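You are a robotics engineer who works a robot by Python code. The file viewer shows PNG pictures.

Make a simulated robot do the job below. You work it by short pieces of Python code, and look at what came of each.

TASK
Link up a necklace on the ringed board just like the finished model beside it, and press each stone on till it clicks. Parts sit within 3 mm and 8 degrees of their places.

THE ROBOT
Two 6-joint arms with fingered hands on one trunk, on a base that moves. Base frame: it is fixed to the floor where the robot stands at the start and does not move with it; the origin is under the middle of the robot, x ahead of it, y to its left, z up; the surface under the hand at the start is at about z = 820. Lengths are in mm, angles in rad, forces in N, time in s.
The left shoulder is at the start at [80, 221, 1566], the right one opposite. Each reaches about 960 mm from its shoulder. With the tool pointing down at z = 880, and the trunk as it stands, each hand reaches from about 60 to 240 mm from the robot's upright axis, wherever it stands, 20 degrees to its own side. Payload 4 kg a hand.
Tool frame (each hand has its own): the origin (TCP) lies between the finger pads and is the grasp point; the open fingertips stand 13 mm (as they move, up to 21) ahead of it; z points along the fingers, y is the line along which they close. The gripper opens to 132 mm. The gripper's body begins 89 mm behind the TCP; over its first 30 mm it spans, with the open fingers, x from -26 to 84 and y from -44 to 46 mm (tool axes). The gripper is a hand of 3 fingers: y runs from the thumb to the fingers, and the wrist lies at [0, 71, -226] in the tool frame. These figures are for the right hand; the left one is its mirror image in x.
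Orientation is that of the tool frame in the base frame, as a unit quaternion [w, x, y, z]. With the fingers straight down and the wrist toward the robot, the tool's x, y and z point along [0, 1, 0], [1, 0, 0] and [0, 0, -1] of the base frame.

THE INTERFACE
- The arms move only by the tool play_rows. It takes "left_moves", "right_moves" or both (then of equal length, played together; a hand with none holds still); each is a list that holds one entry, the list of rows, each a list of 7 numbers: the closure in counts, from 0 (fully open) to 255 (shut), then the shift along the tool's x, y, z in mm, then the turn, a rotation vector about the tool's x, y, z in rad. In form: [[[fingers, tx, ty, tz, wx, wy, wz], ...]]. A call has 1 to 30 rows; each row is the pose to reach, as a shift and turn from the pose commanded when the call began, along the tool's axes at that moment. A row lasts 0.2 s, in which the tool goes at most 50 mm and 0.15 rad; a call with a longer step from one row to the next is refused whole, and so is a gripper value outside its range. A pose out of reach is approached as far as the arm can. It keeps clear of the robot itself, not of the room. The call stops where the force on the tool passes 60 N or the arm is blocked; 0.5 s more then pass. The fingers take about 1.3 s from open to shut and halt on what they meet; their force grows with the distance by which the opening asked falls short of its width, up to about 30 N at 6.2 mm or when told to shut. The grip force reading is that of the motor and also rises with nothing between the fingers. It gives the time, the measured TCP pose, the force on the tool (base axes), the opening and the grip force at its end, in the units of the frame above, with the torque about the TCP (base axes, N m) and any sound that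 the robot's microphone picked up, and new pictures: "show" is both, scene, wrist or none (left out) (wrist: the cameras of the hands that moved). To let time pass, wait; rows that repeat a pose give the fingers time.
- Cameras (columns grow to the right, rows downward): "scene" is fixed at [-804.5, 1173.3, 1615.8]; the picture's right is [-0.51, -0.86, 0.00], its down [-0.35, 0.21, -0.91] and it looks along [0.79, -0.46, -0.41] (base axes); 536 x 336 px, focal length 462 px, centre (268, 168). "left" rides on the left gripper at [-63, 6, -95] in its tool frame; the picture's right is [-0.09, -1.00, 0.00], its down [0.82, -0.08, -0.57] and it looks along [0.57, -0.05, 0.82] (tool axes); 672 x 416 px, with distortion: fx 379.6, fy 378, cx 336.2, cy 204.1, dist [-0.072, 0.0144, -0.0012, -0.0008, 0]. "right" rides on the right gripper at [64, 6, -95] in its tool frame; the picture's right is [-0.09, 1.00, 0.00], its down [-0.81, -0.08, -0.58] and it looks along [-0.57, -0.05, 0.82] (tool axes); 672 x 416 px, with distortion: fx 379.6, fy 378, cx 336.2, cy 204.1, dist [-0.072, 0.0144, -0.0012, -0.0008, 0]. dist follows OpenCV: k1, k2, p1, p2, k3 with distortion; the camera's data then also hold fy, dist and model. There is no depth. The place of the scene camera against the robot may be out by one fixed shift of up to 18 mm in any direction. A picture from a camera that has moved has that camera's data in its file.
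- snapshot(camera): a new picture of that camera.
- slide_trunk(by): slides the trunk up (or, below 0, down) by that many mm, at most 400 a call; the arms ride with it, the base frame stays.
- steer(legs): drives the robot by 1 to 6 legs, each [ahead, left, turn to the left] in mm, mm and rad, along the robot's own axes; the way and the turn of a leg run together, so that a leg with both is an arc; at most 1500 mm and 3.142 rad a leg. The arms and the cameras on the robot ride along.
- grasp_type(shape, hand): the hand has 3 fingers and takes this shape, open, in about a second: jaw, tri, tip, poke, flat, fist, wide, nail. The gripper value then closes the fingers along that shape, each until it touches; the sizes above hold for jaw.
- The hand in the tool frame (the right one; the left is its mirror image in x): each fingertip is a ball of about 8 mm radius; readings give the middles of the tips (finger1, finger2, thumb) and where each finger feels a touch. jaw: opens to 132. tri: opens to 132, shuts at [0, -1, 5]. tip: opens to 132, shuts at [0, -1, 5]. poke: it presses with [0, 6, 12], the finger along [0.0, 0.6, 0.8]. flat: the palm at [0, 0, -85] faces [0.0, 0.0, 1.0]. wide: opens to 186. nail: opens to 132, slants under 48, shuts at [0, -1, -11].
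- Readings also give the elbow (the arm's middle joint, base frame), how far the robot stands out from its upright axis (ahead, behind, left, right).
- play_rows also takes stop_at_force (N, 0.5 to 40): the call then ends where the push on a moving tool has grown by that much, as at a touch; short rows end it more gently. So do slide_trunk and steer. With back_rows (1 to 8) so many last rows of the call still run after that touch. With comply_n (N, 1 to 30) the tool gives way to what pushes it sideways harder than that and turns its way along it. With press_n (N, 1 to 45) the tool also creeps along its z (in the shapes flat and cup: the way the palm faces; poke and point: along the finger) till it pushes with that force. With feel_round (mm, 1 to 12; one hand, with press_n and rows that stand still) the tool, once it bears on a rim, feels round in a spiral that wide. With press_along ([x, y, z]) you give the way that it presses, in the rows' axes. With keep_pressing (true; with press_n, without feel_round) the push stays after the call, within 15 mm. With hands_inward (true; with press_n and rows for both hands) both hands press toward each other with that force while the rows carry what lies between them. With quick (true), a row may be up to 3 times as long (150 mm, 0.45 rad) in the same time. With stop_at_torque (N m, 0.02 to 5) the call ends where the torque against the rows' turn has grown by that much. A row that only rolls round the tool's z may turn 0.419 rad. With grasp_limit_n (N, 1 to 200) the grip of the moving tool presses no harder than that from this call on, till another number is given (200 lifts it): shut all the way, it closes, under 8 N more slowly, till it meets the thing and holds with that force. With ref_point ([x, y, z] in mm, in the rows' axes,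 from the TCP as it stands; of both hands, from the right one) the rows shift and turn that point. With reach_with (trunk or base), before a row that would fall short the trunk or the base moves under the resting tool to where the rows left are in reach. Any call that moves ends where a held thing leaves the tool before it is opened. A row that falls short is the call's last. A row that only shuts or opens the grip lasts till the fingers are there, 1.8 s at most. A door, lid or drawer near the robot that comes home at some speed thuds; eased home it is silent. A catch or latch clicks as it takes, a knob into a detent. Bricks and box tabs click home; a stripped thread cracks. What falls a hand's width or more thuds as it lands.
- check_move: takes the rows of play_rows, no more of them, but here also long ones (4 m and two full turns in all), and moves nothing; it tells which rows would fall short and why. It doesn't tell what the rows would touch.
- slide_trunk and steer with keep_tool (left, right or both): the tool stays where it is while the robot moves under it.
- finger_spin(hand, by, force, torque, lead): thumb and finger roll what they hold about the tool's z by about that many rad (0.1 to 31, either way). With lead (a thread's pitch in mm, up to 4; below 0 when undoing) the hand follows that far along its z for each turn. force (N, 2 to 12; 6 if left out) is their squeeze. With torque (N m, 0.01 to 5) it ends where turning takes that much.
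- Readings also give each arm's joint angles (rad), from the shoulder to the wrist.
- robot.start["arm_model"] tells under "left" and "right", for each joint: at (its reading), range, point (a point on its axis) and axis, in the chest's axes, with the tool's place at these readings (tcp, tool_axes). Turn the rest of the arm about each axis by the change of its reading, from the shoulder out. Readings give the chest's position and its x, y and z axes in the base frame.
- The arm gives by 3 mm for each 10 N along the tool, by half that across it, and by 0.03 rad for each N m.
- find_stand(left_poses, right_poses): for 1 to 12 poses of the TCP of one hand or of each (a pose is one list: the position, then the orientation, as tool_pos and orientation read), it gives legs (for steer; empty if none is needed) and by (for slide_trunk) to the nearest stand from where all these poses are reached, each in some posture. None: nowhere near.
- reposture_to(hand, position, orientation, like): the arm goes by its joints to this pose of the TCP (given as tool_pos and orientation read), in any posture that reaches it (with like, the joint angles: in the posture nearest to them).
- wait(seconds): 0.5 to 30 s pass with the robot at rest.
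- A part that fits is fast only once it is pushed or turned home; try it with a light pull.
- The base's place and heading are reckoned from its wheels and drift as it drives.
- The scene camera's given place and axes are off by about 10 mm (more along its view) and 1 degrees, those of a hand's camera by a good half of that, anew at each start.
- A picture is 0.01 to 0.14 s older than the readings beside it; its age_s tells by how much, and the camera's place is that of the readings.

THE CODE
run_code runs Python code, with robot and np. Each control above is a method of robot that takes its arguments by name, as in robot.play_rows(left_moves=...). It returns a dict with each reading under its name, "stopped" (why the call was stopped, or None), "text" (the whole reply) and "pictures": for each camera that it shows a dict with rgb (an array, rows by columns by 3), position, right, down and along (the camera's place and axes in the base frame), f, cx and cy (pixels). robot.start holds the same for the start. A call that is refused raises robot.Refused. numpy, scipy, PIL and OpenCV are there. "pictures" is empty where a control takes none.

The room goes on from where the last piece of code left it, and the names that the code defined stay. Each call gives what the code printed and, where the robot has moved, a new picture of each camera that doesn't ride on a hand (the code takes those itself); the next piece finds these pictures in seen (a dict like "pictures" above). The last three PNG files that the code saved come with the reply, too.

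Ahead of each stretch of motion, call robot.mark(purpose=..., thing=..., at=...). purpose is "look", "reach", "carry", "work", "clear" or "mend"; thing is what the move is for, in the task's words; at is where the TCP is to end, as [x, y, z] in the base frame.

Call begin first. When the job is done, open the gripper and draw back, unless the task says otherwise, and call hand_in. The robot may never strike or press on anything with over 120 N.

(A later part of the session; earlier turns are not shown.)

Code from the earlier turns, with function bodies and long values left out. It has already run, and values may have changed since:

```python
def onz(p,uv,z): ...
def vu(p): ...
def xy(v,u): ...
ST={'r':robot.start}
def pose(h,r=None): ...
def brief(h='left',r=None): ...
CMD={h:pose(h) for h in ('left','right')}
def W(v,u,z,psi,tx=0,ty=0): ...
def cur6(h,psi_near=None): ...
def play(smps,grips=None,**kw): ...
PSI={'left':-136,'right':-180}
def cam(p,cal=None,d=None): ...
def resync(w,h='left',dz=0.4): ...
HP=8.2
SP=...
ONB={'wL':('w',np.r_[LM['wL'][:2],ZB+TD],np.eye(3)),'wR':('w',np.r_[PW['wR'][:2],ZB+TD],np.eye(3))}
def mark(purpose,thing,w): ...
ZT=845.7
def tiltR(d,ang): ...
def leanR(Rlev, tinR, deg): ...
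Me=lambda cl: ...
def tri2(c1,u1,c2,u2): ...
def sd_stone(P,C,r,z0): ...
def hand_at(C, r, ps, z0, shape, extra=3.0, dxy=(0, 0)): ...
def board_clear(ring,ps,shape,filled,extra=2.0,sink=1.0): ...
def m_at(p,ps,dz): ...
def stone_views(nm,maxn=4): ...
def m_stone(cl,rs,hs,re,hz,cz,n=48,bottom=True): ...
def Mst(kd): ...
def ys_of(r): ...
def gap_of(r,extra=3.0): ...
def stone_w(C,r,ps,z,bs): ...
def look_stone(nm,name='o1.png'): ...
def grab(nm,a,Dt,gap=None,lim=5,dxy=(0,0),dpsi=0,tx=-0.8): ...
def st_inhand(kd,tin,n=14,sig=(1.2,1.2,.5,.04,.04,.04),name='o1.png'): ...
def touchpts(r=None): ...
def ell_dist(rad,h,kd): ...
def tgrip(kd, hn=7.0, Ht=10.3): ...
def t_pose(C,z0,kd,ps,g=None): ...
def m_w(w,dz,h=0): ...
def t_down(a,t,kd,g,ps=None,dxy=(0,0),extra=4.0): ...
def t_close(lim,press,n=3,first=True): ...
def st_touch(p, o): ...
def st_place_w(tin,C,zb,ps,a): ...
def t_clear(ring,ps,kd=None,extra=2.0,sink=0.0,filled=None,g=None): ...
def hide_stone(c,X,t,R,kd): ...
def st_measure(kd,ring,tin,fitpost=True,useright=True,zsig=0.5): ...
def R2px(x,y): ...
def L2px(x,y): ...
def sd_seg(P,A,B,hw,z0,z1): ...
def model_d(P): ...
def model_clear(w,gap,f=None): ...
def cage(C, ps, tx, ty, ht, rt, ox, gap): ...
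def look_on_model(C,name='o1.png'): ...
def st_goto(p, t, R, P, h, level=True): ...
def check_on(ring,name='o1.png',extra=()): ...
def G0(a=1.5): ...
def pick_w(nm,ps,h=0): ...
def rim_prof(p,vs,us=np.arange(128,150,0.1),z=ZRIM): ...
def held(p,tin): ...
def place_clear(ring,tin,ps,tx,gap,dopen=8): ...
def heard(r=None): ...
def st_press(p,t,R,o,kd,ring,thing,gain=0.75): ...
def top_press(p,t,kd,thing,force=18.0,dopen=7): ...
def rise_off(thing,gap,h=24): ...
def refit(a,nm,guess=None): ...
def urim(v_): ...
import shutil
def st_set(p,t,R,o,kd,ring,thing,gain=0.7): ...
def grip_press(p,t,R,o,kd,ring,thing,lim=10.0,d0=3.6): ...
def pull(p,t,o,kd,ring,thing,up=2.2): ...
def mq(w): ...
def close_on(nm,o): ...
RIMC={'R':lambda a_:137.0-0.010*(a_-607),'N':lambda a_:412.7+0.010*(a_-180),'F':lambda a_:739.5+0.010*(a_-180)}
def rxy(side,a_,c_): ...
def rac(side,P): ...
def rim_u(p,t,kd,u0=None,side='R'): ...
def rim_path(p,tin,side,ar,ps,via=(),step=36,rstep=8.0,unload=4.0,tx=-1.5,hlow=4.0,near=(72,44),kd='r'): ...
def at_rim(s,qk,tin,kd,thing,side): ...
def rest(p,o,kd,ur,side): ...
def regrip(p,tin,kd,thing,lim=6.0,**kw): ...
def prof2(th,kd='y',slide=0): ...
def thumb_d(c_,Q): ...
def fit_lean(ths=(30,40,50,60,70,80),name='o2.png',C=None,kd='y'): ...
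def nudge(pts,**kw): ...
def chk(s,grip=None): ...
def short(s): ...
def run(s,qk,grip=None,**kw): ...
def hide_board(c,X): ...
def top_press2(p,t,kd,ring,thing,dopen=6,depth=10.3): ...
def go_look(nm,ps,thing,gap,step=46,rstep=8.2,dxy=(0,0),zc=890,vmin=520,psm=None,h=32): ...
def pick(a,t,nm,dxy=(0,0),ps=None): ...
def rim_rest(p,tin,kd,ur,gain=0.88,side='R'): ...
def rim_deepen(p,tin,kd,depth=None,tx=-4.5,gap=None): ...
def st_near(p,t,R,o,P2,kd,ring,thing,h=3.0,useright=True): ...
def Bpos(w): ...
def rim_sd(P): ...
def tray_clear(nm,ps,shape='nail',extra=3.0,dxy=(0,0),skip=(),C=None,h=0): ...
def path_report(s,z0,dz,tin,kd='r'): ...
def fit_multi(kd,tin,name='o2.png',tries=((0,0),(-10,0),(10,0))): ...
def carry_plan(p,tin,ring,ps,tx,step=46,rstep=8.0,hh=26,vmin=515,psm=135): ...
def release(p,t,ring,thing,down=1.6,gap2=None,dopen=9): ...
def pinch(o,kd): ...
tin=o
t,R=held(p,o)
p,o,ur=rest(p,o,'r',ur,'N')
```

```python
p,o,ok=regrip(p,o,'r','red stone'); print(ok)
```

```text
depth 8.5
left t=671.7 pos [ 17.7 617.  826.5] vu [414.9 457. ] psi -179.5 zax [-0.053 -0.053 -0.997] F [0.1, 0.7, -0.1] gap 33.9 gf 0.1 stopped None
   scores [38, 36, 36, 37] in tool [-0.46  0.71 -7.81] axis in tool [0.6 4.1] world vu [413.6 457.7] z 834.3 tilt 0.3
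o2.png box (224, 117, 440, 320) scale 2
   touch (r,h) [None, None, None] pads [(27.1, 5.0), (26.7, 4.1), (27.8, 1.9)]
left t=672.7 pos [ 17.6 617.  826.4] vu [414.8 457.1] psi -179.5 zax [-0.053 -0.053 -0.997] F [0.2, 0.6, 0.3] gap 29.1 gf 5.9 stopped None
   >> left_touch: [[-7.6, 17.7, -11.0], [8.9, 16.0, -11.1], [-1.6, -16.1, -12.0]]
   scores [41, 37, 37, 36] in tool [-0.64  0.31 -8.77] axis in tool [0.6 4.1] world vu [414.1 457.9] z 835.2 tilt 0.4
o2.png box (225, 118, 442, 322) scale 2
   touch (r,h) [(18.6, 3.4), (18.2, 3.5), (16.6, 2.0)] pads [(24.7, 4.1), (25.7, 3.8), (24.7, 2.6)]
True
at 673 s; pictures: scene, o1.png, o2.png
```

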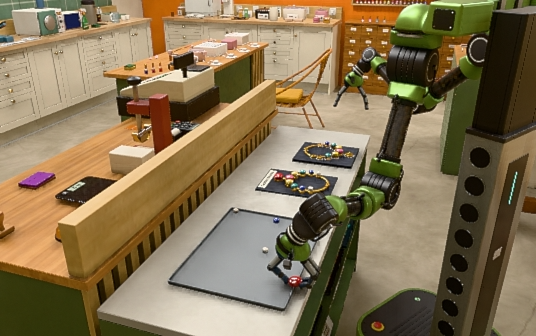

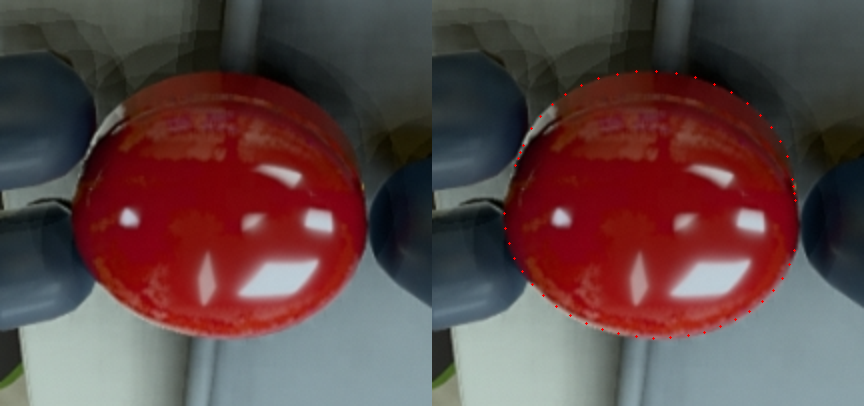

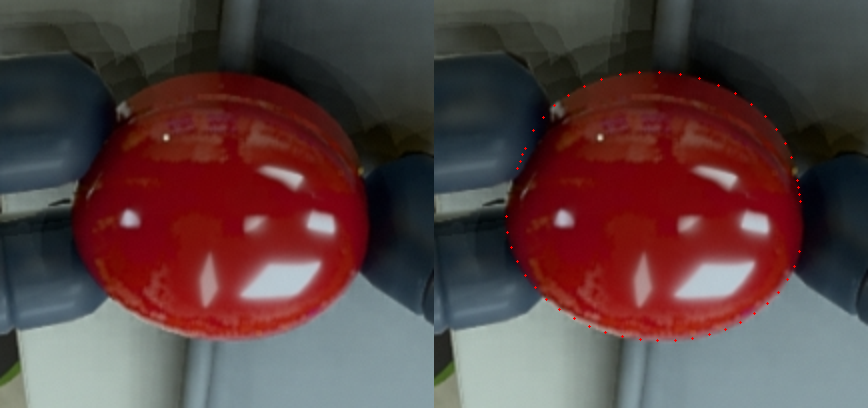

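```python
tin=(np.array([-0.55,0.45,-8.4]),o[1])
for ps in (70,80,90,95,100,110): print(ps,place_clear('pend',tin,ps,-4.5,29.1,dopen=9))
print({k:(vu(v[1]).round(1)) for k,v in ONB.items()})
s,qk,wh=carry_plan(p,tin,'pend',92,-4.5); print(qk,short(s))
```

```text
70 ([('Scen', 6.6), ('SyL', 5.5)], 0.51, 0.44)
80 ([('Scen', 10.4), ('SyL', 11.5)], 0.53, 0.49)
90 ([('Scen', 14.4), ('Scen', 16.9)], 0.35, 0.33)
95 ([('Scen', 16.3), ('cen', 19.2)], 0.27, 0.24)
100 ([('cen', 18.2), ('cen', 21.3)], 0.17, 0.16)
110 ([('SyR', 15.2), ('SyR', 14.6)], -0.01, -0.02)
{'wL': array([ 575.8, -382.7]), 'wR': array([ 576.9, -523.9]), 'bR': array([ 546.6, -529.1]), 'tR': array([ 513.9, -519.6]), 'bL': array([ 545.3, -378.9]), 'tL': array([ 512.8, -389.7]), 'yR': array([ 488., -493.]), 'yL': array([ 487.4, -416.2]), 'cen': array([ 477.6, -455.4]), 'pend': array([ 434.2, -454.5])}
   rows 24 margin 0.09 max step 45 mm 0.081 rad
    [(419, 457, 834, 180), (430, 407, 856, 175), (450, 319, 861, 166), (470, 231, 866, 156), (489, 143, 871, 147), (509, 55, 876, 138), (504, -34, 878, 129), (489, -123, 878, 121), (474, -212, 878, 113), (460, -301, 878, 104), (445, -390, 876, 97), (434, -453, 874, 92)] model clearance 27.8
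False None
at 673 s; pictures: scene
```

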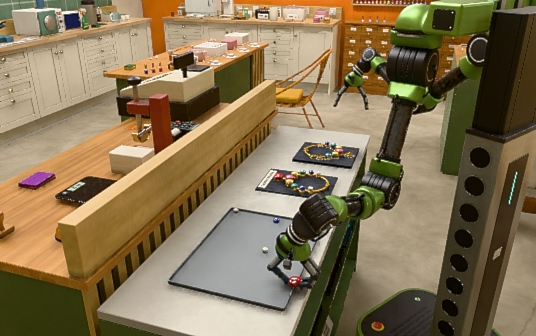

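```python
s,qk,wh=carry_plan(p,tin,'pend',89,-4.5)
mark('carry','red stone',wh-[0,0,31,0,0,0]); r=run(s,qk)
p,t,R,o,P2=st_measure('r','pend',tin,useright=False)
```

```text
rows 24 margin 0.09 max step 45 mm 0.081 rad
    [(419, 457, 834, 180), (430, 407, 856, 175), (450, 319, 861, 166), (470, 231, 866, 156), (489, 144, 871, 147), (509, 55, 876, 138), (504, -34, 878, 129), (489, -123, 878, 121), (474, -212, 878, 112), (460, -301, 878, 104), (445, -390, 876, 95), (434, -453, 874, 89)] model clearance 27.8
left t=678.7 pos [627.1 -61.1 873.7] vu [ 436.5 -454.4] psi 89.3 zax [-0.05   0.061 -0.997] F [-1.0, -0.2, -0.8] gap 28.2 gf 5.7 stopped None
   >> left_touch: [[-8.2, 16.9, -12.5], [8.9, 15.4, -11.0], [-0.1, -15.8, -11.5]]
   score 38 of 51   pose vu [ 436.42 -455.76] z 882.14 dir -131.77 pitch(up+) -1.9 roll(left up+) 1.3
   in tool [-1.14  0.06 -8.5 ] axis in tool (deg) [2.2 3.9] px [335.6 229.7]
   coarse score 47 of 62 true-read [-0.52  2.75] -0.21
   joint: inliers [(40, 43), (50, 60), (9, 9), (0, 0)] tip res [] d [ 0.02 -0.    0.09] din [-0.07  0.01 -0.06] [-0.  -0.3 -0. ] scale 0.0000
   pose vu [ 435.98 -453.02] z 882.08 dir -131.86 pitch(up+) -2.1 roll(left up+) 1.5
   post refit moves [-0.44  0.29] score 28 of 41 post - ring [0.51 0.83]
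   stone - post [2.27 1.2 ] bottom over tip 28.18 over seat 34.38 bias [1.37 4.81] -0.34
o1.png box (216, 79, 453, 305) scale 3
at 679 s; pictures: scene, o1.png
```

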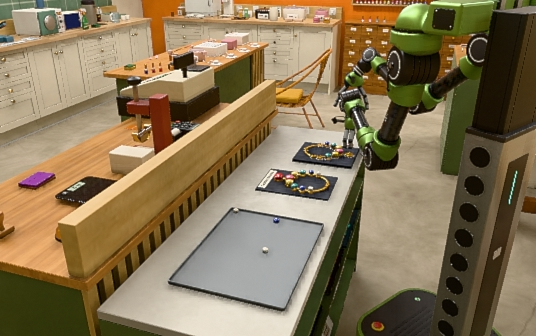

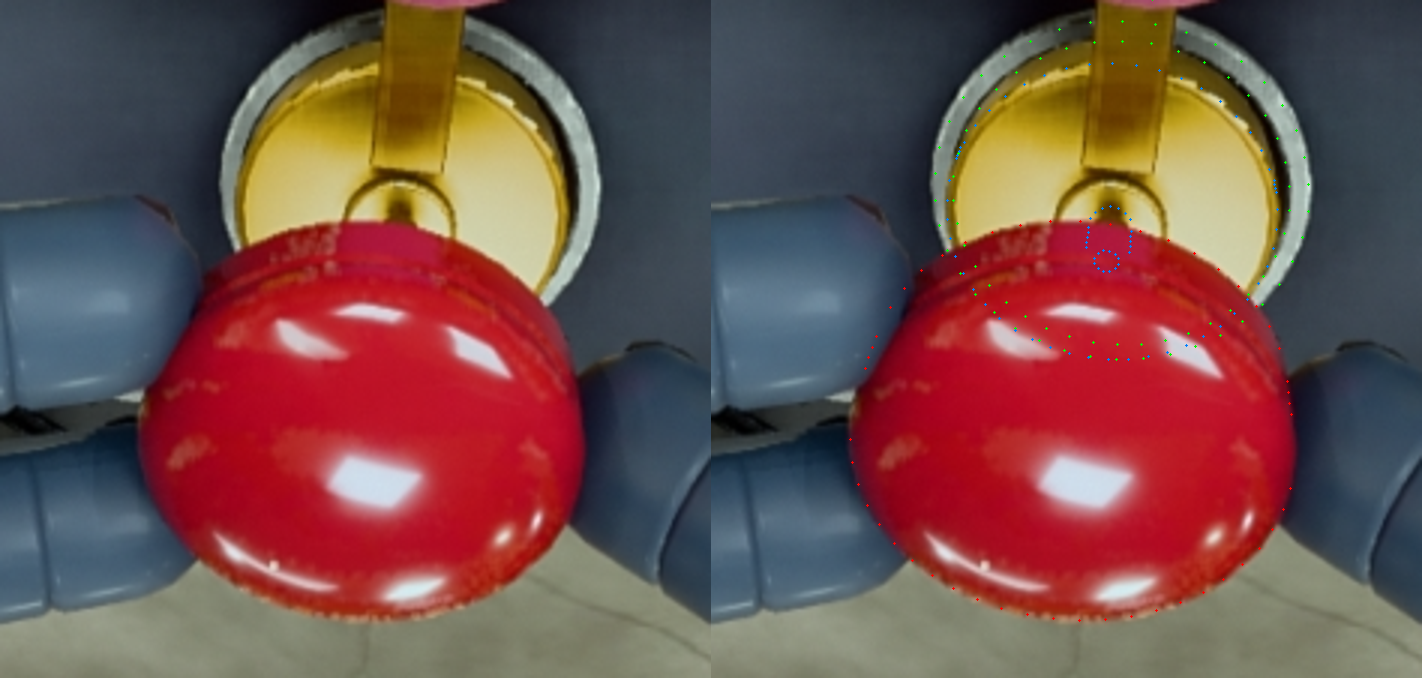

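```python
p,t,R,o,P2=st_near(p,t,R,o,P2,'r','pend','red stone',useright=False); st_touch(p,o)
```

```text
left t=680.1 pos [625.5 -65.1 848.9] vu [ 432.7 -456.4] psi 89.3 zax [-0.05   0.061 -0.997] F [1.0, 0.9, -1.0] gap 28.2 gf 5.7 stopped None
   >> left_touch: [[-8.2, 16.8, -12.2], [8.8, 15.9, -10.9], [0.1, -15.6, -11.7]]
   score 38 of 51   pose vu [ 433.09 -457.29] z 857.30 dir -131.75 pitch(up+) -2.5 roll(left up+) 1.8
   in tool [-1.37  0.11 -8.67] axis in tool (deg) [2.9 3.7] px [335.5 229.7]
   coarse score 39 of 52 true-read [0.72 3.07] 0.06
   joint: inliers [(43, 44), (43, 52), (0, 0), (0, 0)] tip res [] d [0.02 0.01 0.05] din [-0.03  0.01 -0.03] [-0.  -0.1 -0. ] scale -0.0000
   pose vu [ 433.86 -454.21] z 857.45 dir -131.79 pitch(up+) -2.6 roll(left up+) 1.8
   stone - post [0.06 0.06] bottom over tip 3.55 over seat 9.75 bias [1.24 4.83] 0.07
o1.png box (216, 103, 453, 304) scale 3
   touch (r,h) [(17.9, 4.2), (18.5, 3.7), (15.9, 2.1)] pads [(24.6, 3.6), (26.2, 4.3), (23.2, 2.1)]
at 680 s; pictures: scene, o1.png
```

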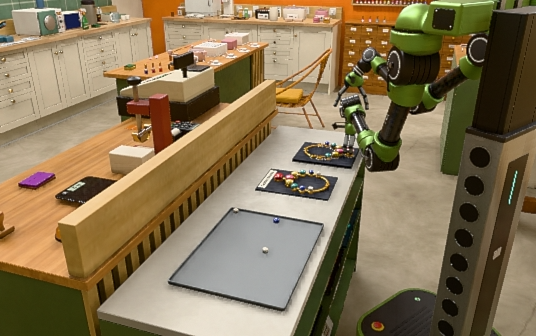

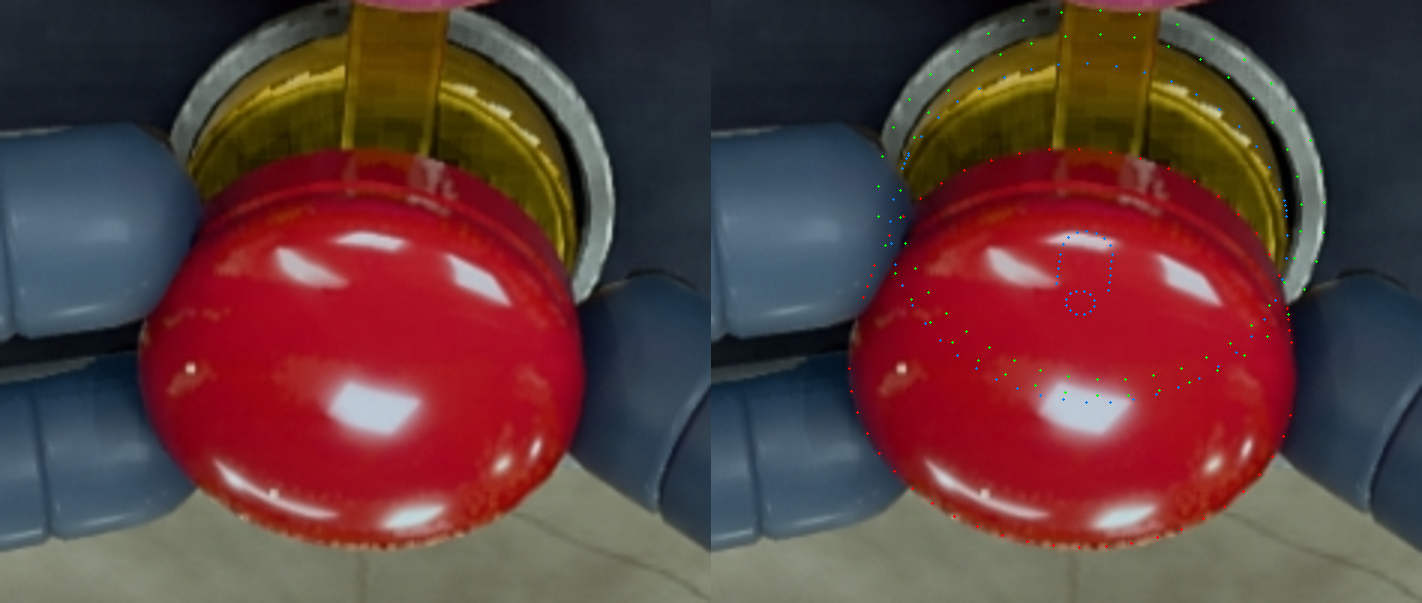

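```python
def st_set2(p,t,R,o,kd,ring,thing,gain=0.7,lim=10.0):
    P=ONB[ring][1]; h=t[2]-ZT-HP; w1=cur6('left',PSI['left']); w1[:2]+=gain*(P-t)[:2]; mark('carry',thing,w1-[0,0,h+9,0,0,0])
    shutil.copy('o1.png','o3.png'); dzs=np.r_[0.3,np.arange(max(h-1.4,1.0),h+6.7,1.1)]
    s=np.array([w1]*len(dzs)); s[:,2]-=dzs; zb=pose('left')[0][2]-CMD['left'][0][2]
    play({'left':s},{'left':255},stop_at_force=3.0,grasp_limit_n=lim); PSI['left']=w1[3]; resync(w1,dz=-zb); brief(); snapd=bool(heard())
    p,t,R,o,P2=st_measure(kd,ring,o,fitpost=False,useright=False); st_touch(p,o); print('IN' if t[2]-ZT-HP<-2.0 else 'NOT IN','snap',snapd); return p,t,R,o
p,t,R,o=st_set2(p,t,R,o,'r','pend','red stone')
```

```text
left t=682.5 pos [626.9 -65.5 840. ] vu [ 433.5 -457.6] psi 89.3 zax [-0.05   0.061 -0.997] F [0.2, -0.1, -0.6] gap 28.0 gf 9.9 stopped stopped in row 9 (left hand): the force on the tool changed by as much as was asked; the commanded pose now lies on the row's line, as far along as the tool got
   >> left_touch: [[-8.6, 16.8, -12.4], [8.5, 16.0, -11.3], [-0.2, -15.5, -11.4]]
   score 33 of 51   pose vu [ 433.76 -458.37] z 848.94 dir -131.80 pitch(up+) -1.6 roll(left up+) 1.3
   in tool [-1.31  0.19 -9.12] axis in tool (deg) [2.  4.1] px [335.  230.7]
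   coarse score 34 of 46 true-read [0.49 3.59] 0.43
   joint: inliers [(40, 41), (39, 46), (0, 0), (0, 0)] tip res [] d [-0.04  0.01  0.06] din [-0.02 -0.   -0.04] [0.1 0.1 0. ] scale 0.0000
   pose vu [ 434.25 -454.75] z 849.47 dir -131.83 pitch(up+) -1.5 roll(left up+) 1.3
   stone - post [ 0.45 -0.47] bottom over tip -4.43 over seat 1.77 bias [1.73 4.31] 0.52
o1.png box (215, 119, 453, 306) scale 3
   touch (r,h) [(17.9, 4.2), (18.4, 3.6), (15.9, 1.1)] pads [(24.5, 3.5), (24.7, 3.7), (22.9, 1.8)]
IN snap False
at 683 s; pictures: scene, o3.png, o1.png
```

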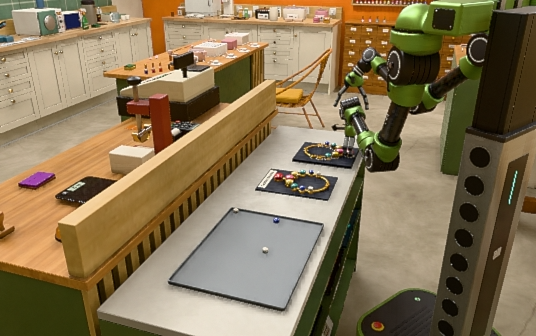

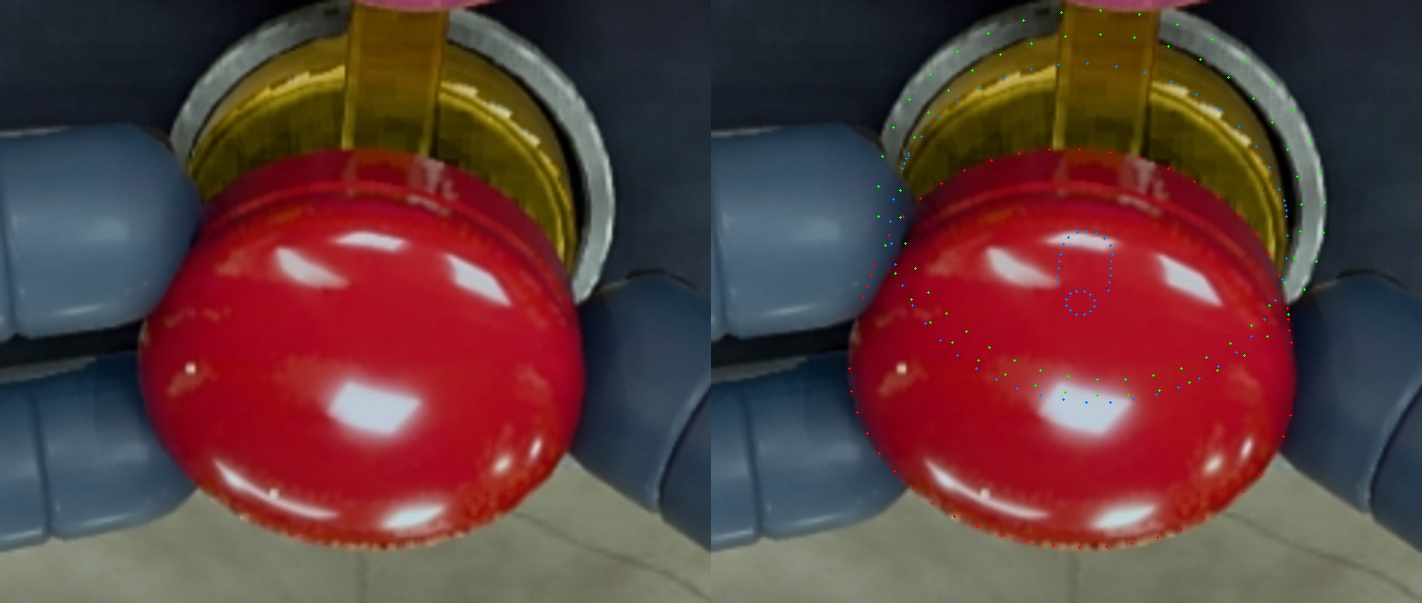

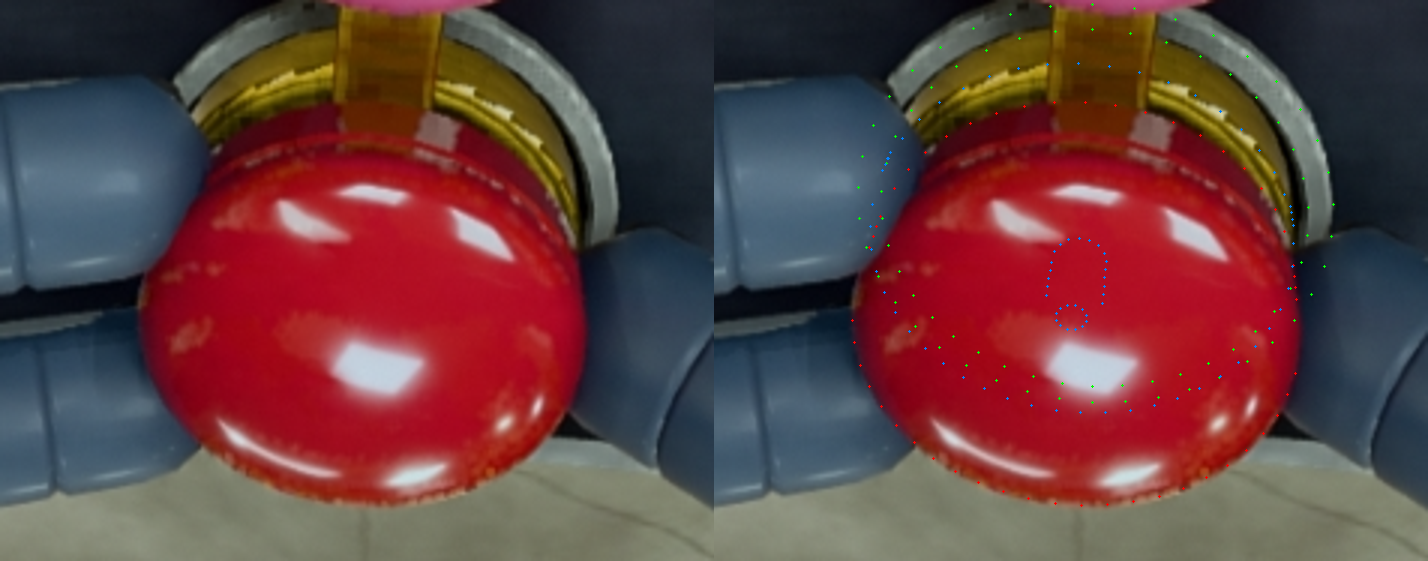

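```python
p,t,R,o,sn=grip_press(p,t,R,o,'r','pend','red stone'); print('snap',sn)
if sn: p,t,R,o=pull(p,t,o,'r','pend','red stone')
```

```text
left t=683.9 pos [625.4 -64.7 839.5] vu [ 432.8 -456. ] psi 89.3 zax [-0.048  0.061 -0.997] F [-0.8, 0.5, 7.4] gap 28.3 gf 9.6 stopped None
   >> left_touch: [[-7.9, 16.9, -9.8], [9.4, 16.1, -8.9], [-0.5, -16.3, -12.3]]
   score 35 of 51   pose vu [ 432.74 -456.83] z 848.74 dir -131.73 pitch(up+) -2.0 roll(left up+) 0.8
   in tool [-1.39  0.14 -9.72] axis in tool (deg) [1.7 3.6] px [335.5 232. ]
   coarse score 36 of 46 true-read [0.93 1.93] 0.65
   joint: inliers [(38, 42), (41, 46), (0, 0), (0, 0)] tip res [] d [-0.01  0.01  0.04] din [-0.06  0.01 -0.09] [-0.1 -0.1 -0. ] scale -0.0000
   pose vu [ 433.73 -454.88] z 849.53 dir -131.84 pitch(up+) -2.1 roll(left up+) 0.8
   stone - post [-0.07 -0.6 ] bottom over tip -4.37 over seat 1.83 bias [1.31 4.07] 4.41
o1.png box (215, 118, 454, 308) scale 3
   touch (r,h) [(17.9, 0.8), (19.3, 0.4), (16.6, 1.5)] pads [(24.2, 3.3), (25.0, 3.0), (22.8, 1.5)]
snap False
at 684 s; pictures: scene, o1.png
```

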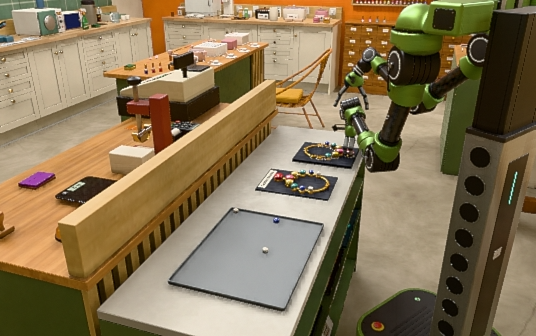

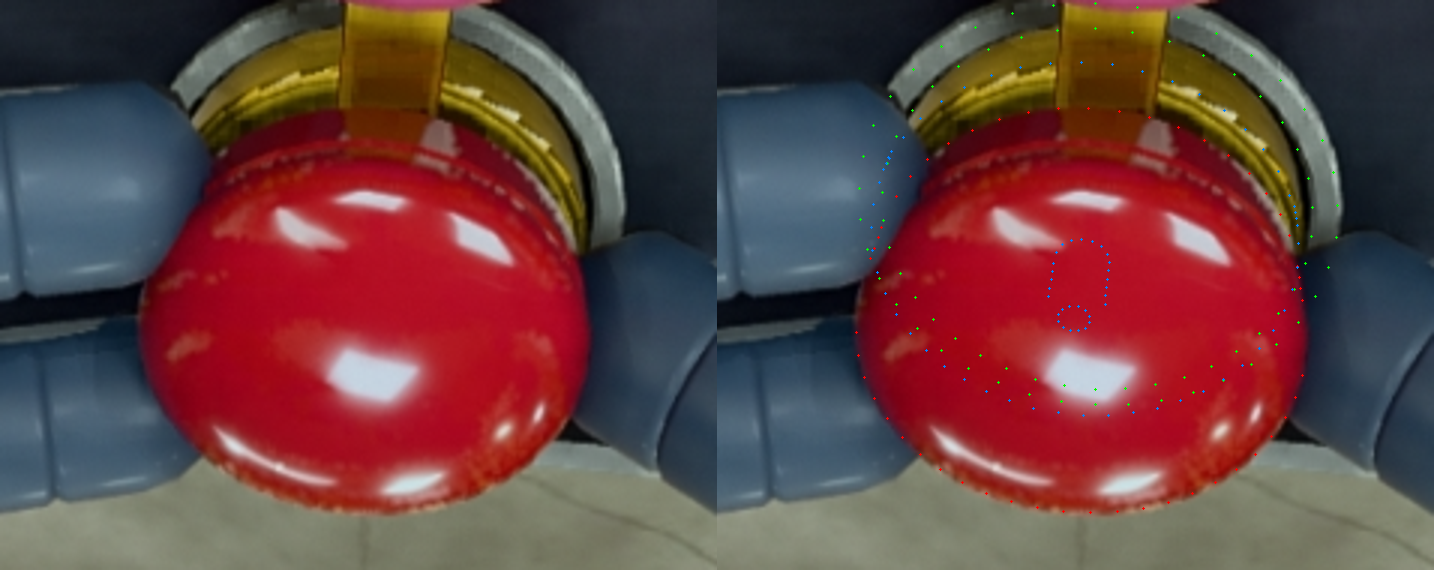

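```python
t[2]=849.3; sn2=top_press2(p,t,'r','pend','red stone',dopen=9); print('snap by top press',sn2)
```

```text
left t=688.2 pos [624.7 -63.8 862.6] vu [ 432.9 -454.9] psi 89.3 zax [-0.017  0.024 -1.   ] F [0.3, 0.8, 0.2] gap 0.1 gf 10.0 stopped None
   coarse score 43 of 53 true-read [-0.28  1.2 ] -1.22
   score 20 of 52   pose vu [ 433.18 -455.13] z 849.46 dir -40.59 pitch(up+) 0.6 roll(left up+) 0.5
   top in tool [-1.3 -0.4 -2.8]
o1.png box (200, 60, 470, 330) scale 2
left t=690.0 pos [627.1 -66.2 856.4] vu [ 433.2 -458.3] psi 89.2 zax [-0.014  0.022 -1.   ] F [0.7, -1.5, 7.4] gap 0.1 gf 10.7 stopped None
   >> left_touch: [-, -, [0.1, 1.3, -9.6]]
   >> heard: snap
snap by top press True
at 690 s; pictures: scene, o1.png
```

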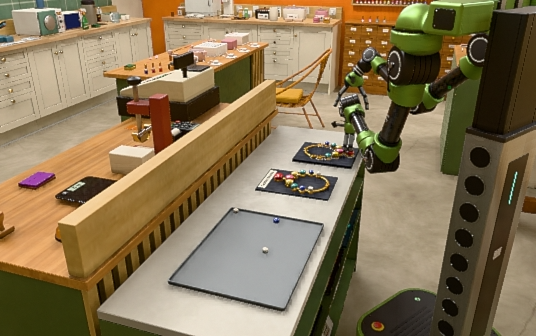

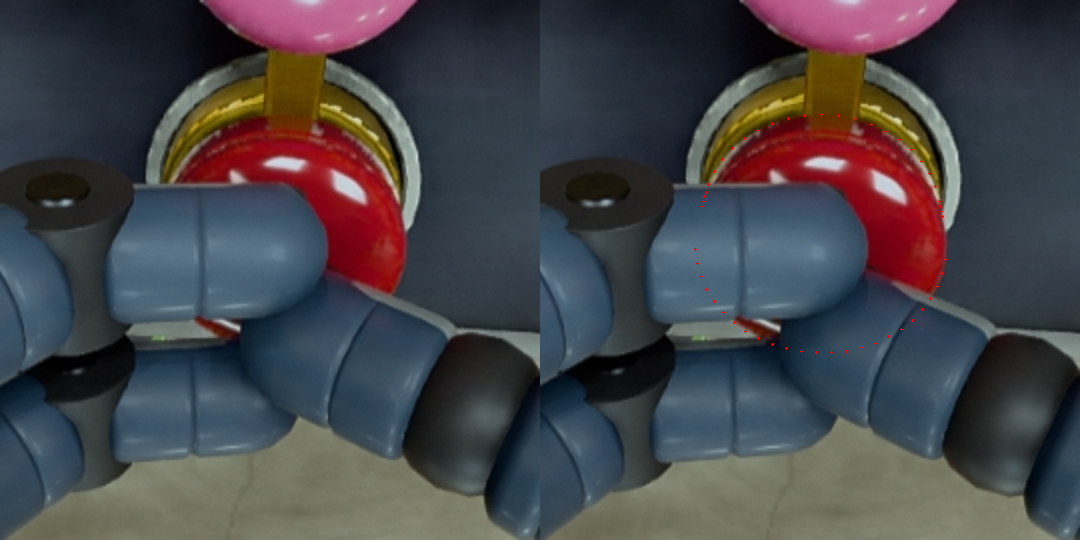

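```python
rise_off('red stone',24,h=28)
p=check_on('pend',extra=('cen',))
for ps in (150,160,170,180,190,200): print(ps,tray_clear('b1',ps,extra=4.5)[1:],round(float(m_w(pick_w('b1',ps),0)),2),round(float(m_w(pick_w('b1',ps,32),0)),2))
```

```text
left t=691.3 pos [627.6 -63.9 880.6] vu [ 435.  -456.8] psi 89.3 zax [-0.015  0.024 -1.   ] F [0.6, 0.7, -0.4] gap 23.0 gf 0.1 stopped None
   coarse score 49 of 60 true-read [-0.72  1.88] -1.43
   score 34 of 51   pose vu [ 433.39 -454.74] z 847.98 dir -40.59 pitch(up+) 0.6 roll(left up+) 0.4
   pend stone - ring [0.2 0.3] z 848.0 if seated [0.4 0.3]
   score 23 of 28   pose vu [ 476.63 -455.14] z 848.35 dir -40.59 pitch(up+) 0.0 roll(left up+) 0.0
   cen stone - ring [-0.4 -0.4] z 848.3 if seated [-0.4 -0.4]
o1.png box (136, 0, 536, 330) scale 2
150 (6.6, 'rim') 0.43 0.35
160 (10.7, 'rim') 0.52 0.44
170 (10.4, 'rim') 0.49 0.45
180 (7.3, 'rim') 0.31 0.28
190 (3.8, 'rim') 0.12 0.1
200 (0.6, 'rim') -0.08 -0.09
at 691 s; pictures: scene, o1.png
```

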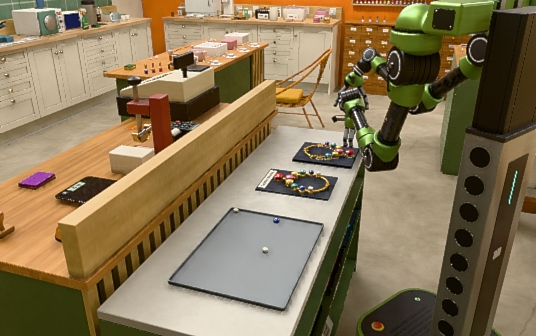

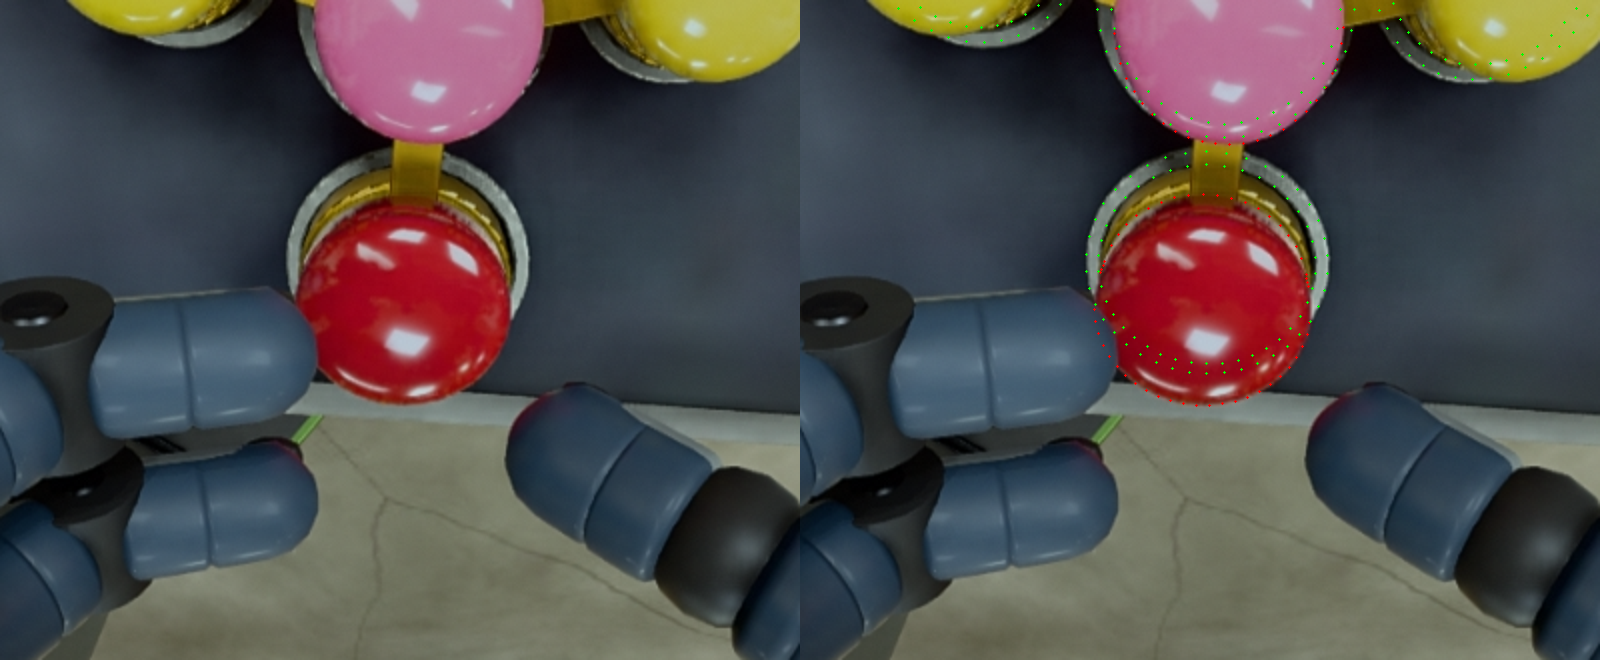

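```python
def mm(v,u,ps,z=830,tx=-4.5): return round(float(m_w(W(v,u,z,ps,tx),0)),2)
for v in (480,520,562,600,650,700):
    print(v,[(ps,mm(v,137,ps)) for ps in (90,95,100,105,110,120,130)])
print('far',[(u,[mm(739.5,u,ps) for ps in (165,170,175,180)]) for u in (165,180,200,230)])
print('near',[(u,[mm(411,u,ps) for ps in (165,170,175,180,190)]) for u in (165,180,200,260,340)])
for ps in (100,110,120,130,140): print(ps,tray_clear('b1',ps,extra=3.7)[1:],round(float(m_w(pick_w('b1',ps),0)),2))
for ps in (140,150,160,170,180,190): print('w1',ps,tray_clear('w1',ps,extra=3)[1:],round(float(m_w(pick_w('w1',ps),0)),2))
```

```text
480 [(90, -0.21), (95, -0.17), (100, -0.12), (105, -0.07), (110, -0.02), (120, 0.08), (130, 0.18)]
520 [(90, -0.18), (95, -0.13), (100, -0.08), (105, -0.03), (110, 0.01), (120, 0.11), (130, 0.21)]
562 [(90, -0.13), (95, -0.09), (100, -0.04), (105, 0.01), (110, 0.05), (120, 0.15), (130, 0.24)]
600 [(90, -0.09), (95, -0.05), (100, -0.0), (105, 0.05), (110, 0.09), (120, 0.19), (130, 0.28)]
650 [(90, -0.03), (95, 0.01), (100, 0.06), (105, 0.1), (110, 0.15), (120, 0.24), (130, 0.33)]
700 [(90, 0.04), (95, 0.08), (100, 0.13), (105, 0.17), (110, 0.22), (120, 0.3), (130, 0.39)]
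far [(165, [0.44, 0.35, 0.26, 0.16]), (180, [0.47, 0.38, 0.29, 0.19]), (200, [0.51, 0.42, 0.32, 0.23]), (230, [0.5, 0.47, 0.38, 0.29])]
near [(165, [0.41, 0.46, 0.51, 0.54, 0.38]), (180, [0.39, 0.43, 0.48, 0.5, 0.42]), (200, [0.35, 0.4, 0.43, 0.44, 0.47]), (260, [0.27, 0.29, 0.3, 0.31, 0.33]), (340, [0.18, 0.18, 0.18, 0.19, 0.2])]
100 (-3.0, 'rim') -0.07
110 (-2.2, 'rim') 0.03
120 (-0.8, 'rim') 0.13
130 (0.9, 'rim') 0.23
140 (3.5, 'rim') 0.33
w1 140 (-6.9, 'rim') 0.52
w1 150 (-4.8, 'rim') 0.59
w1 160 (-4.2, 'rim') 0.54
w1 170 (-5.1, 'rim') 0.35
w1 180 (-7.6, 'rim') 0.16
w1 190 (-7.9, 'rim') -0.04
at 691 s; pictures: none, as the robot has not moved
```

```python
a,t,Dt=go_look('b1',170,'blue stone',22,step=46)
```

```text
rows 18 margin 0.26 max step 44 mm 0.136 rad
    False [(434, -455, 881, 90, -2), (447, -395, 887, 97, -2), (465, -309, 890, 106, -2), (483, -224, 890, 114, -2), (501, -138, 890, 122, -2), (519, -52, 889, 130, -2), (537, 33, 881, 143, -2), (553, 111, 867, 158, -2), (564, 164, 856, 169, -2)]
left t=695.7 pos [315.2 495.  854.7] vu [561.4 170.8] psi -189.7 zax [-0.021 -0.009 -1.   ] F [-0.3, 0.2, 0.6] gap 22.1 gf 0.1 stopped None
   score 11 of 54   pose vu [563.33 165.57] z 825.45 dir -40.59 pitch(up+) -0.0 roll(left up+) -0.0
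   stone vu [563.3 165.6] in tool [ 4.53 -3.07 29.23] bias [-3.1  2.9] -0.6 [ 0.3   0.2  -0.19]
o1.png box (0, 0, 672, 416) scale 2
at 696 s; pictures: scene, o1.png
```

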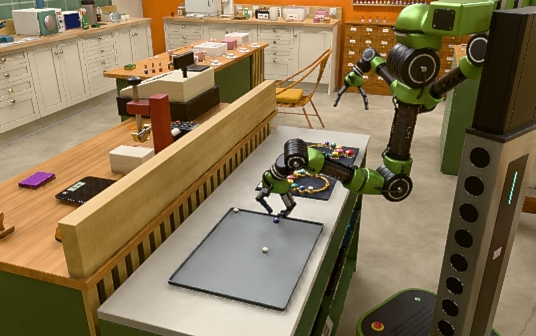

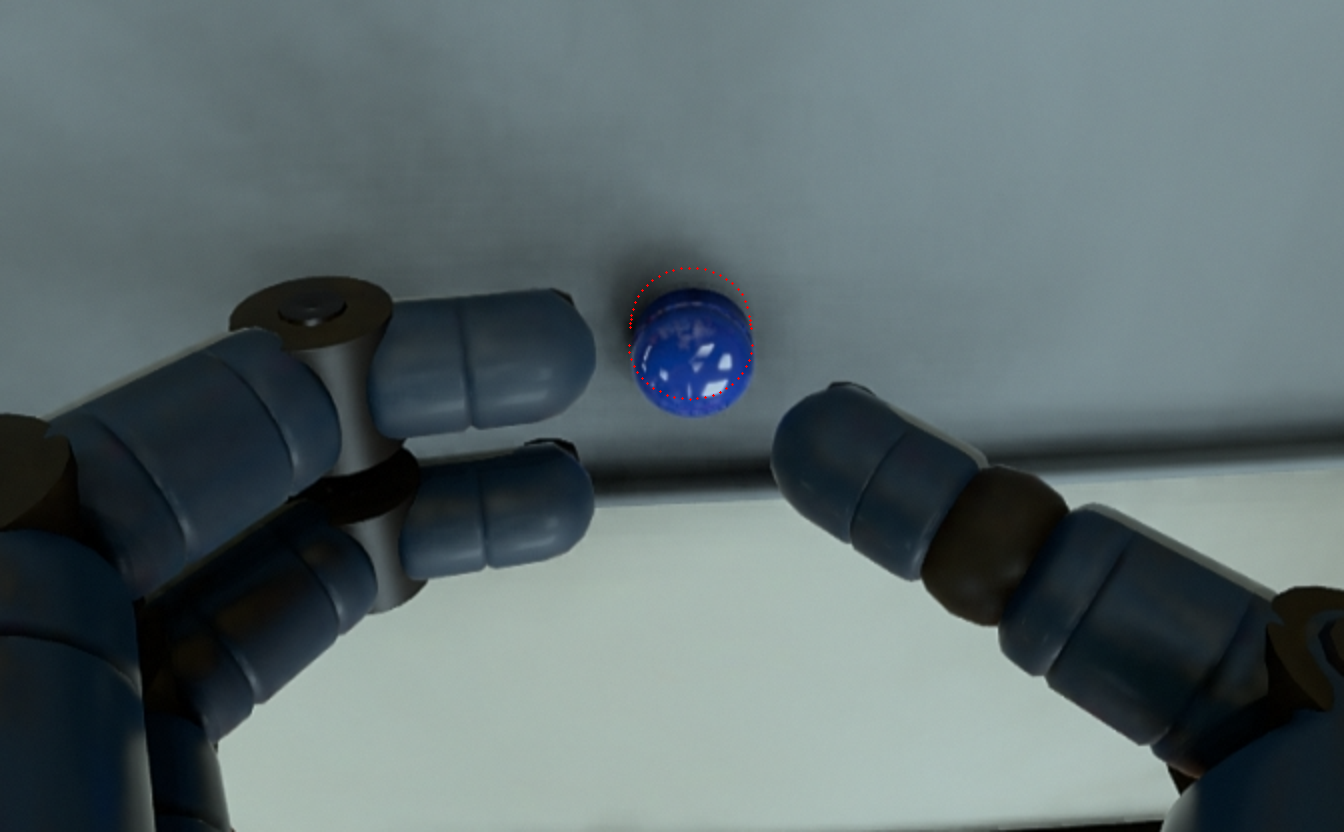

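```python
refit(a,'b1',(347,178)); a,t,Dt=look_stone('b1'); c=cam(a)
for uv in ((310,249),(370,246),(520,238),(660,231)): print(vu(onz(c,np.array([uv],float),833.5)[0]).round(1), RIMC['R'](vu(onz(c,np.array([uv],float),833.5)[0])[0]).round(1))
for ps in (160,165,170): print(ps,tray_clear('b1',ps,extra=4)[1:])
```

```text
score 44 of 54   pose vu [563.48 161.95] z 825.50 dir -40.59 pitch(up+) 0.0 roll(left up+) -0.0
    b1 [563.5 161.9]
   score 43 of 54   pose vu [563.48 161.92] z 825.46 dir -40.59 pitch(up+) 0.0 roll(left up+) -0.0
   stone vu [563.5 161.9] in tool [ 8.1  -3.83 29.2 ] bias [-3.1  2.9] -0.6 [ 0.3   0.2  -0.19]
o1.png box (0, 0, 672, 416) scale 2
[547.6 132.4] 137.6
[570.5 132.4] 137.4
[626.8 132.4] 136.8
[680.7 131.7] 136.3
160 (5.5, 'rim')
165 (6.0, 'rim')
170 (4.4, 'rim')
at 696 s; pictures: o1.png
```

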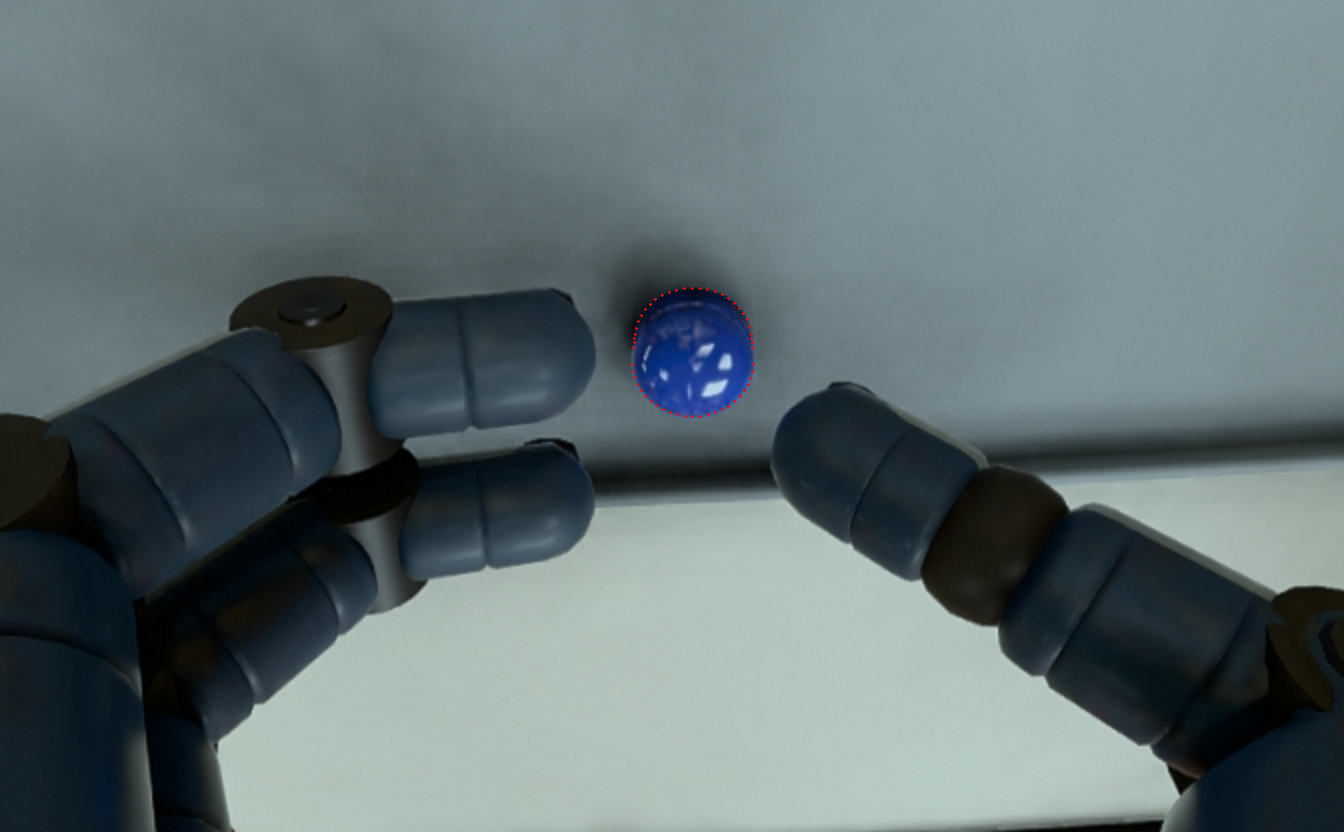

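```python
_urim0=urim
def urim(v): return _urim0(v)-5.3
_R0=RIMC['R']; RIMC['R']=lambda v:_urim0(v)+0.4-5.3
print(_R0(562),RIMC['R'](562),tray_clear('b1',170,extra=4)[1:])
SP['w1']=SP['w1']+xy(1,-6); SP['w2']=SP['w2']+xy(0.5,-5)
p,o=pick(a,t,'b1'); tin=o; print(ST['r']['left_fingertips'])
```

```text
137.45 132.54999999999998 (9.7, 'rim')
left t=698.7 pos [322.4 488.9 824.4] vu [562.9 161.5] psi -189.7 zax [-0.019 -0.01  -1.   ] F [-0.6, 0.7, 0.8] gap 22.1 gf 0.1 stopped stopped in row 12 (left hand): the force on the tool changed by as much as was asked; the commanded pose now lies on the row's line, as far along as the tool got
   scores [41, 38] in tool [-0.93 -0.21 -1.3 ] axis in tool [-0.1  1.2] world vu [563.5 161.9] z 825.1 tilt 0.1
o1.png box (263, 129, 412, 282) scale 3
   touch (r,h) [None, None, None] pads [(21.9, 10.6), (22.6, 10.1), (20.4, 9.9)]
left t=699.8 pos [322.1 491.  824.2] vu [564.1 163.3] psi -189.7 zax [-0.021 -0.009 -1.   ] F [1.0, 1.1, 2.9] gap 13.5 gf 2.6 stopped None
   >> left_touch: [[-7.2, 8.4, -6.5], [8.1, 9.7, -7.6], [0.2, -11.0, -7.2]]
left t=700.8 pos [322.8 491.3 822.6] vu [564.8 163.1] psi -189.8 zax [-0.019 -0.005 -1.   ] F [0.7, 1.5, 9.1] gap 13.7 gf 4.0 stopped None
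   >> left_touch: [[-6.9, 9.2, -6.1], [7.3, 10.3, -6.8], [0.8, -9.8, -7.3]]
[[-13.0, 13.8, -10.8], [11.5, 14.9, -11.5], [0.6, -14.2, -13.0]] [0.88, 0.19, 6.14]
   scores [26, 24] in tool [ 0.49  1.11 -3.05] axis in tool [-0.1  1.3] world vu [563.3 162.8] z 825.7 tilt 0.3
o2.png box (257, 137, 407, 290) scale 3
   touch (r,h) [(10.9, 3.2), (11.4, 3.9), (11.0, 4.0)] pads [(18.4, 8.1), (17.5, 8.7), (15.5, 9.6)]
[[-13.0, 13.8, -10.8], [11.5, 14.9, -11.5], [0.6, -14.2, -13.0]]
at 701 s; pictures: scene, o1.png, o2.png
```

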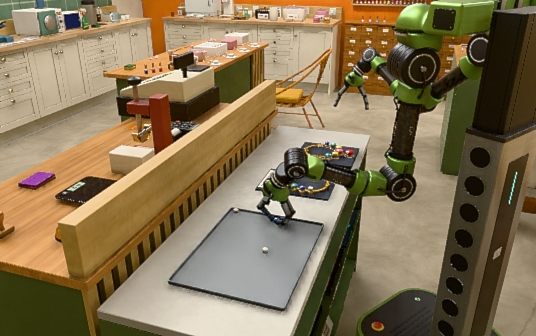

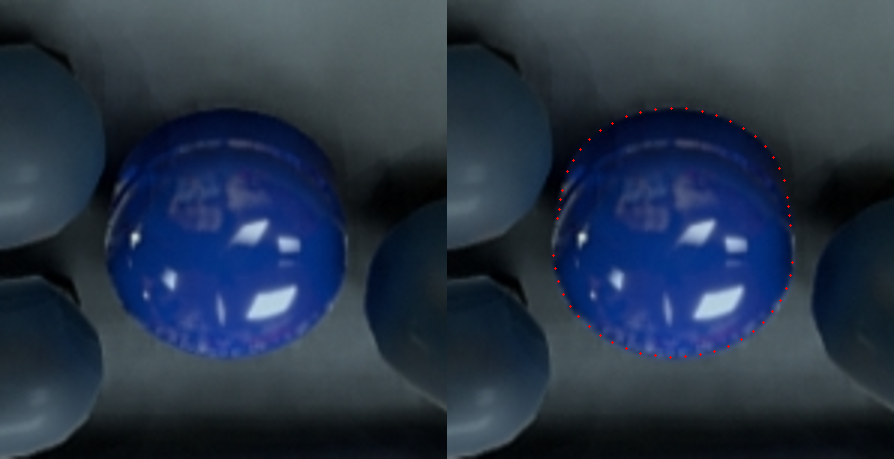

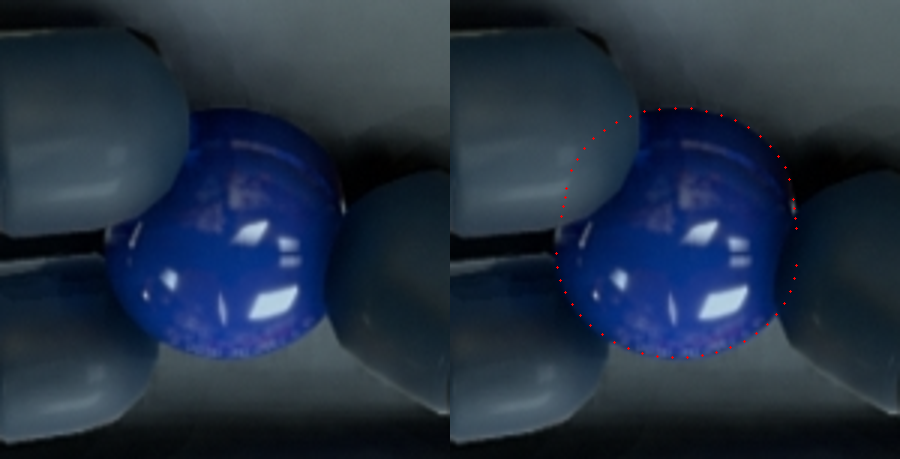

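```python
SP.pop('b1'); tin=(np.array([0.3,0.9,-2.8]),o[1])
s,qk=rim_path(p,tin,'N',186,180,step=34,kd='b',near=(66,40),unload=4.5,hlow=5.0)
p,o,ur=at_rim(s,qk,(tin[0]+[0,0,0.6],tin[1]),'b','blue stone','N')
```

```text
rows 7 margin 0.46 max step 33 mm 0.044 rad
    [(567, 160, 3.5, 170), (567, 160, 5.0, 170), (542, 164, 5.0, 172), (510, 170, 5.0, 174), (478, 176, 5.8, 177), (447, 180, 13.0, 179), (420, 185, 12.8, 180), (414, 186, 12.8, 180)] least clearance (78.7, 'w1') rim 5.5
left t=702.9 pos [191.5 409.7 837.7] vu [412.  186.5] psi -179.8 zax [-0.017 -0.012 -1.   ] F [0.1, 0.5, -0.5] gap 12.7 gf 4.1 stopped None
   >> left_touch: [[-7.6, 9.0, -7.2], [6.6, 10.4, -7.2], [0.0, -7.8, -8.3]]
   scores [31, 26, 25, 25] in tool [ 0.2   1.   -2.32] axis in tool [-0.2  1.3] world vu [410.6 186.5] z 839.4 tilt 0.1
o1.png box (257, 135, 407, 288) scale 3
   touch (r,h) [(11.1, 5.1), (11.3, 5.1), (8.9, 5.8)] pads [(18.2, 8.8), (17.8, 9.5), (16.4, 9.4)]
   rim middle 411.87 n 7 of 8 res 0.04; stone - rim -1.29; base over rim 4.9
o3.png box (236, 20, 436, 396) scale 2
at 703 s; pictures: scene, o1.png, o3.png
```

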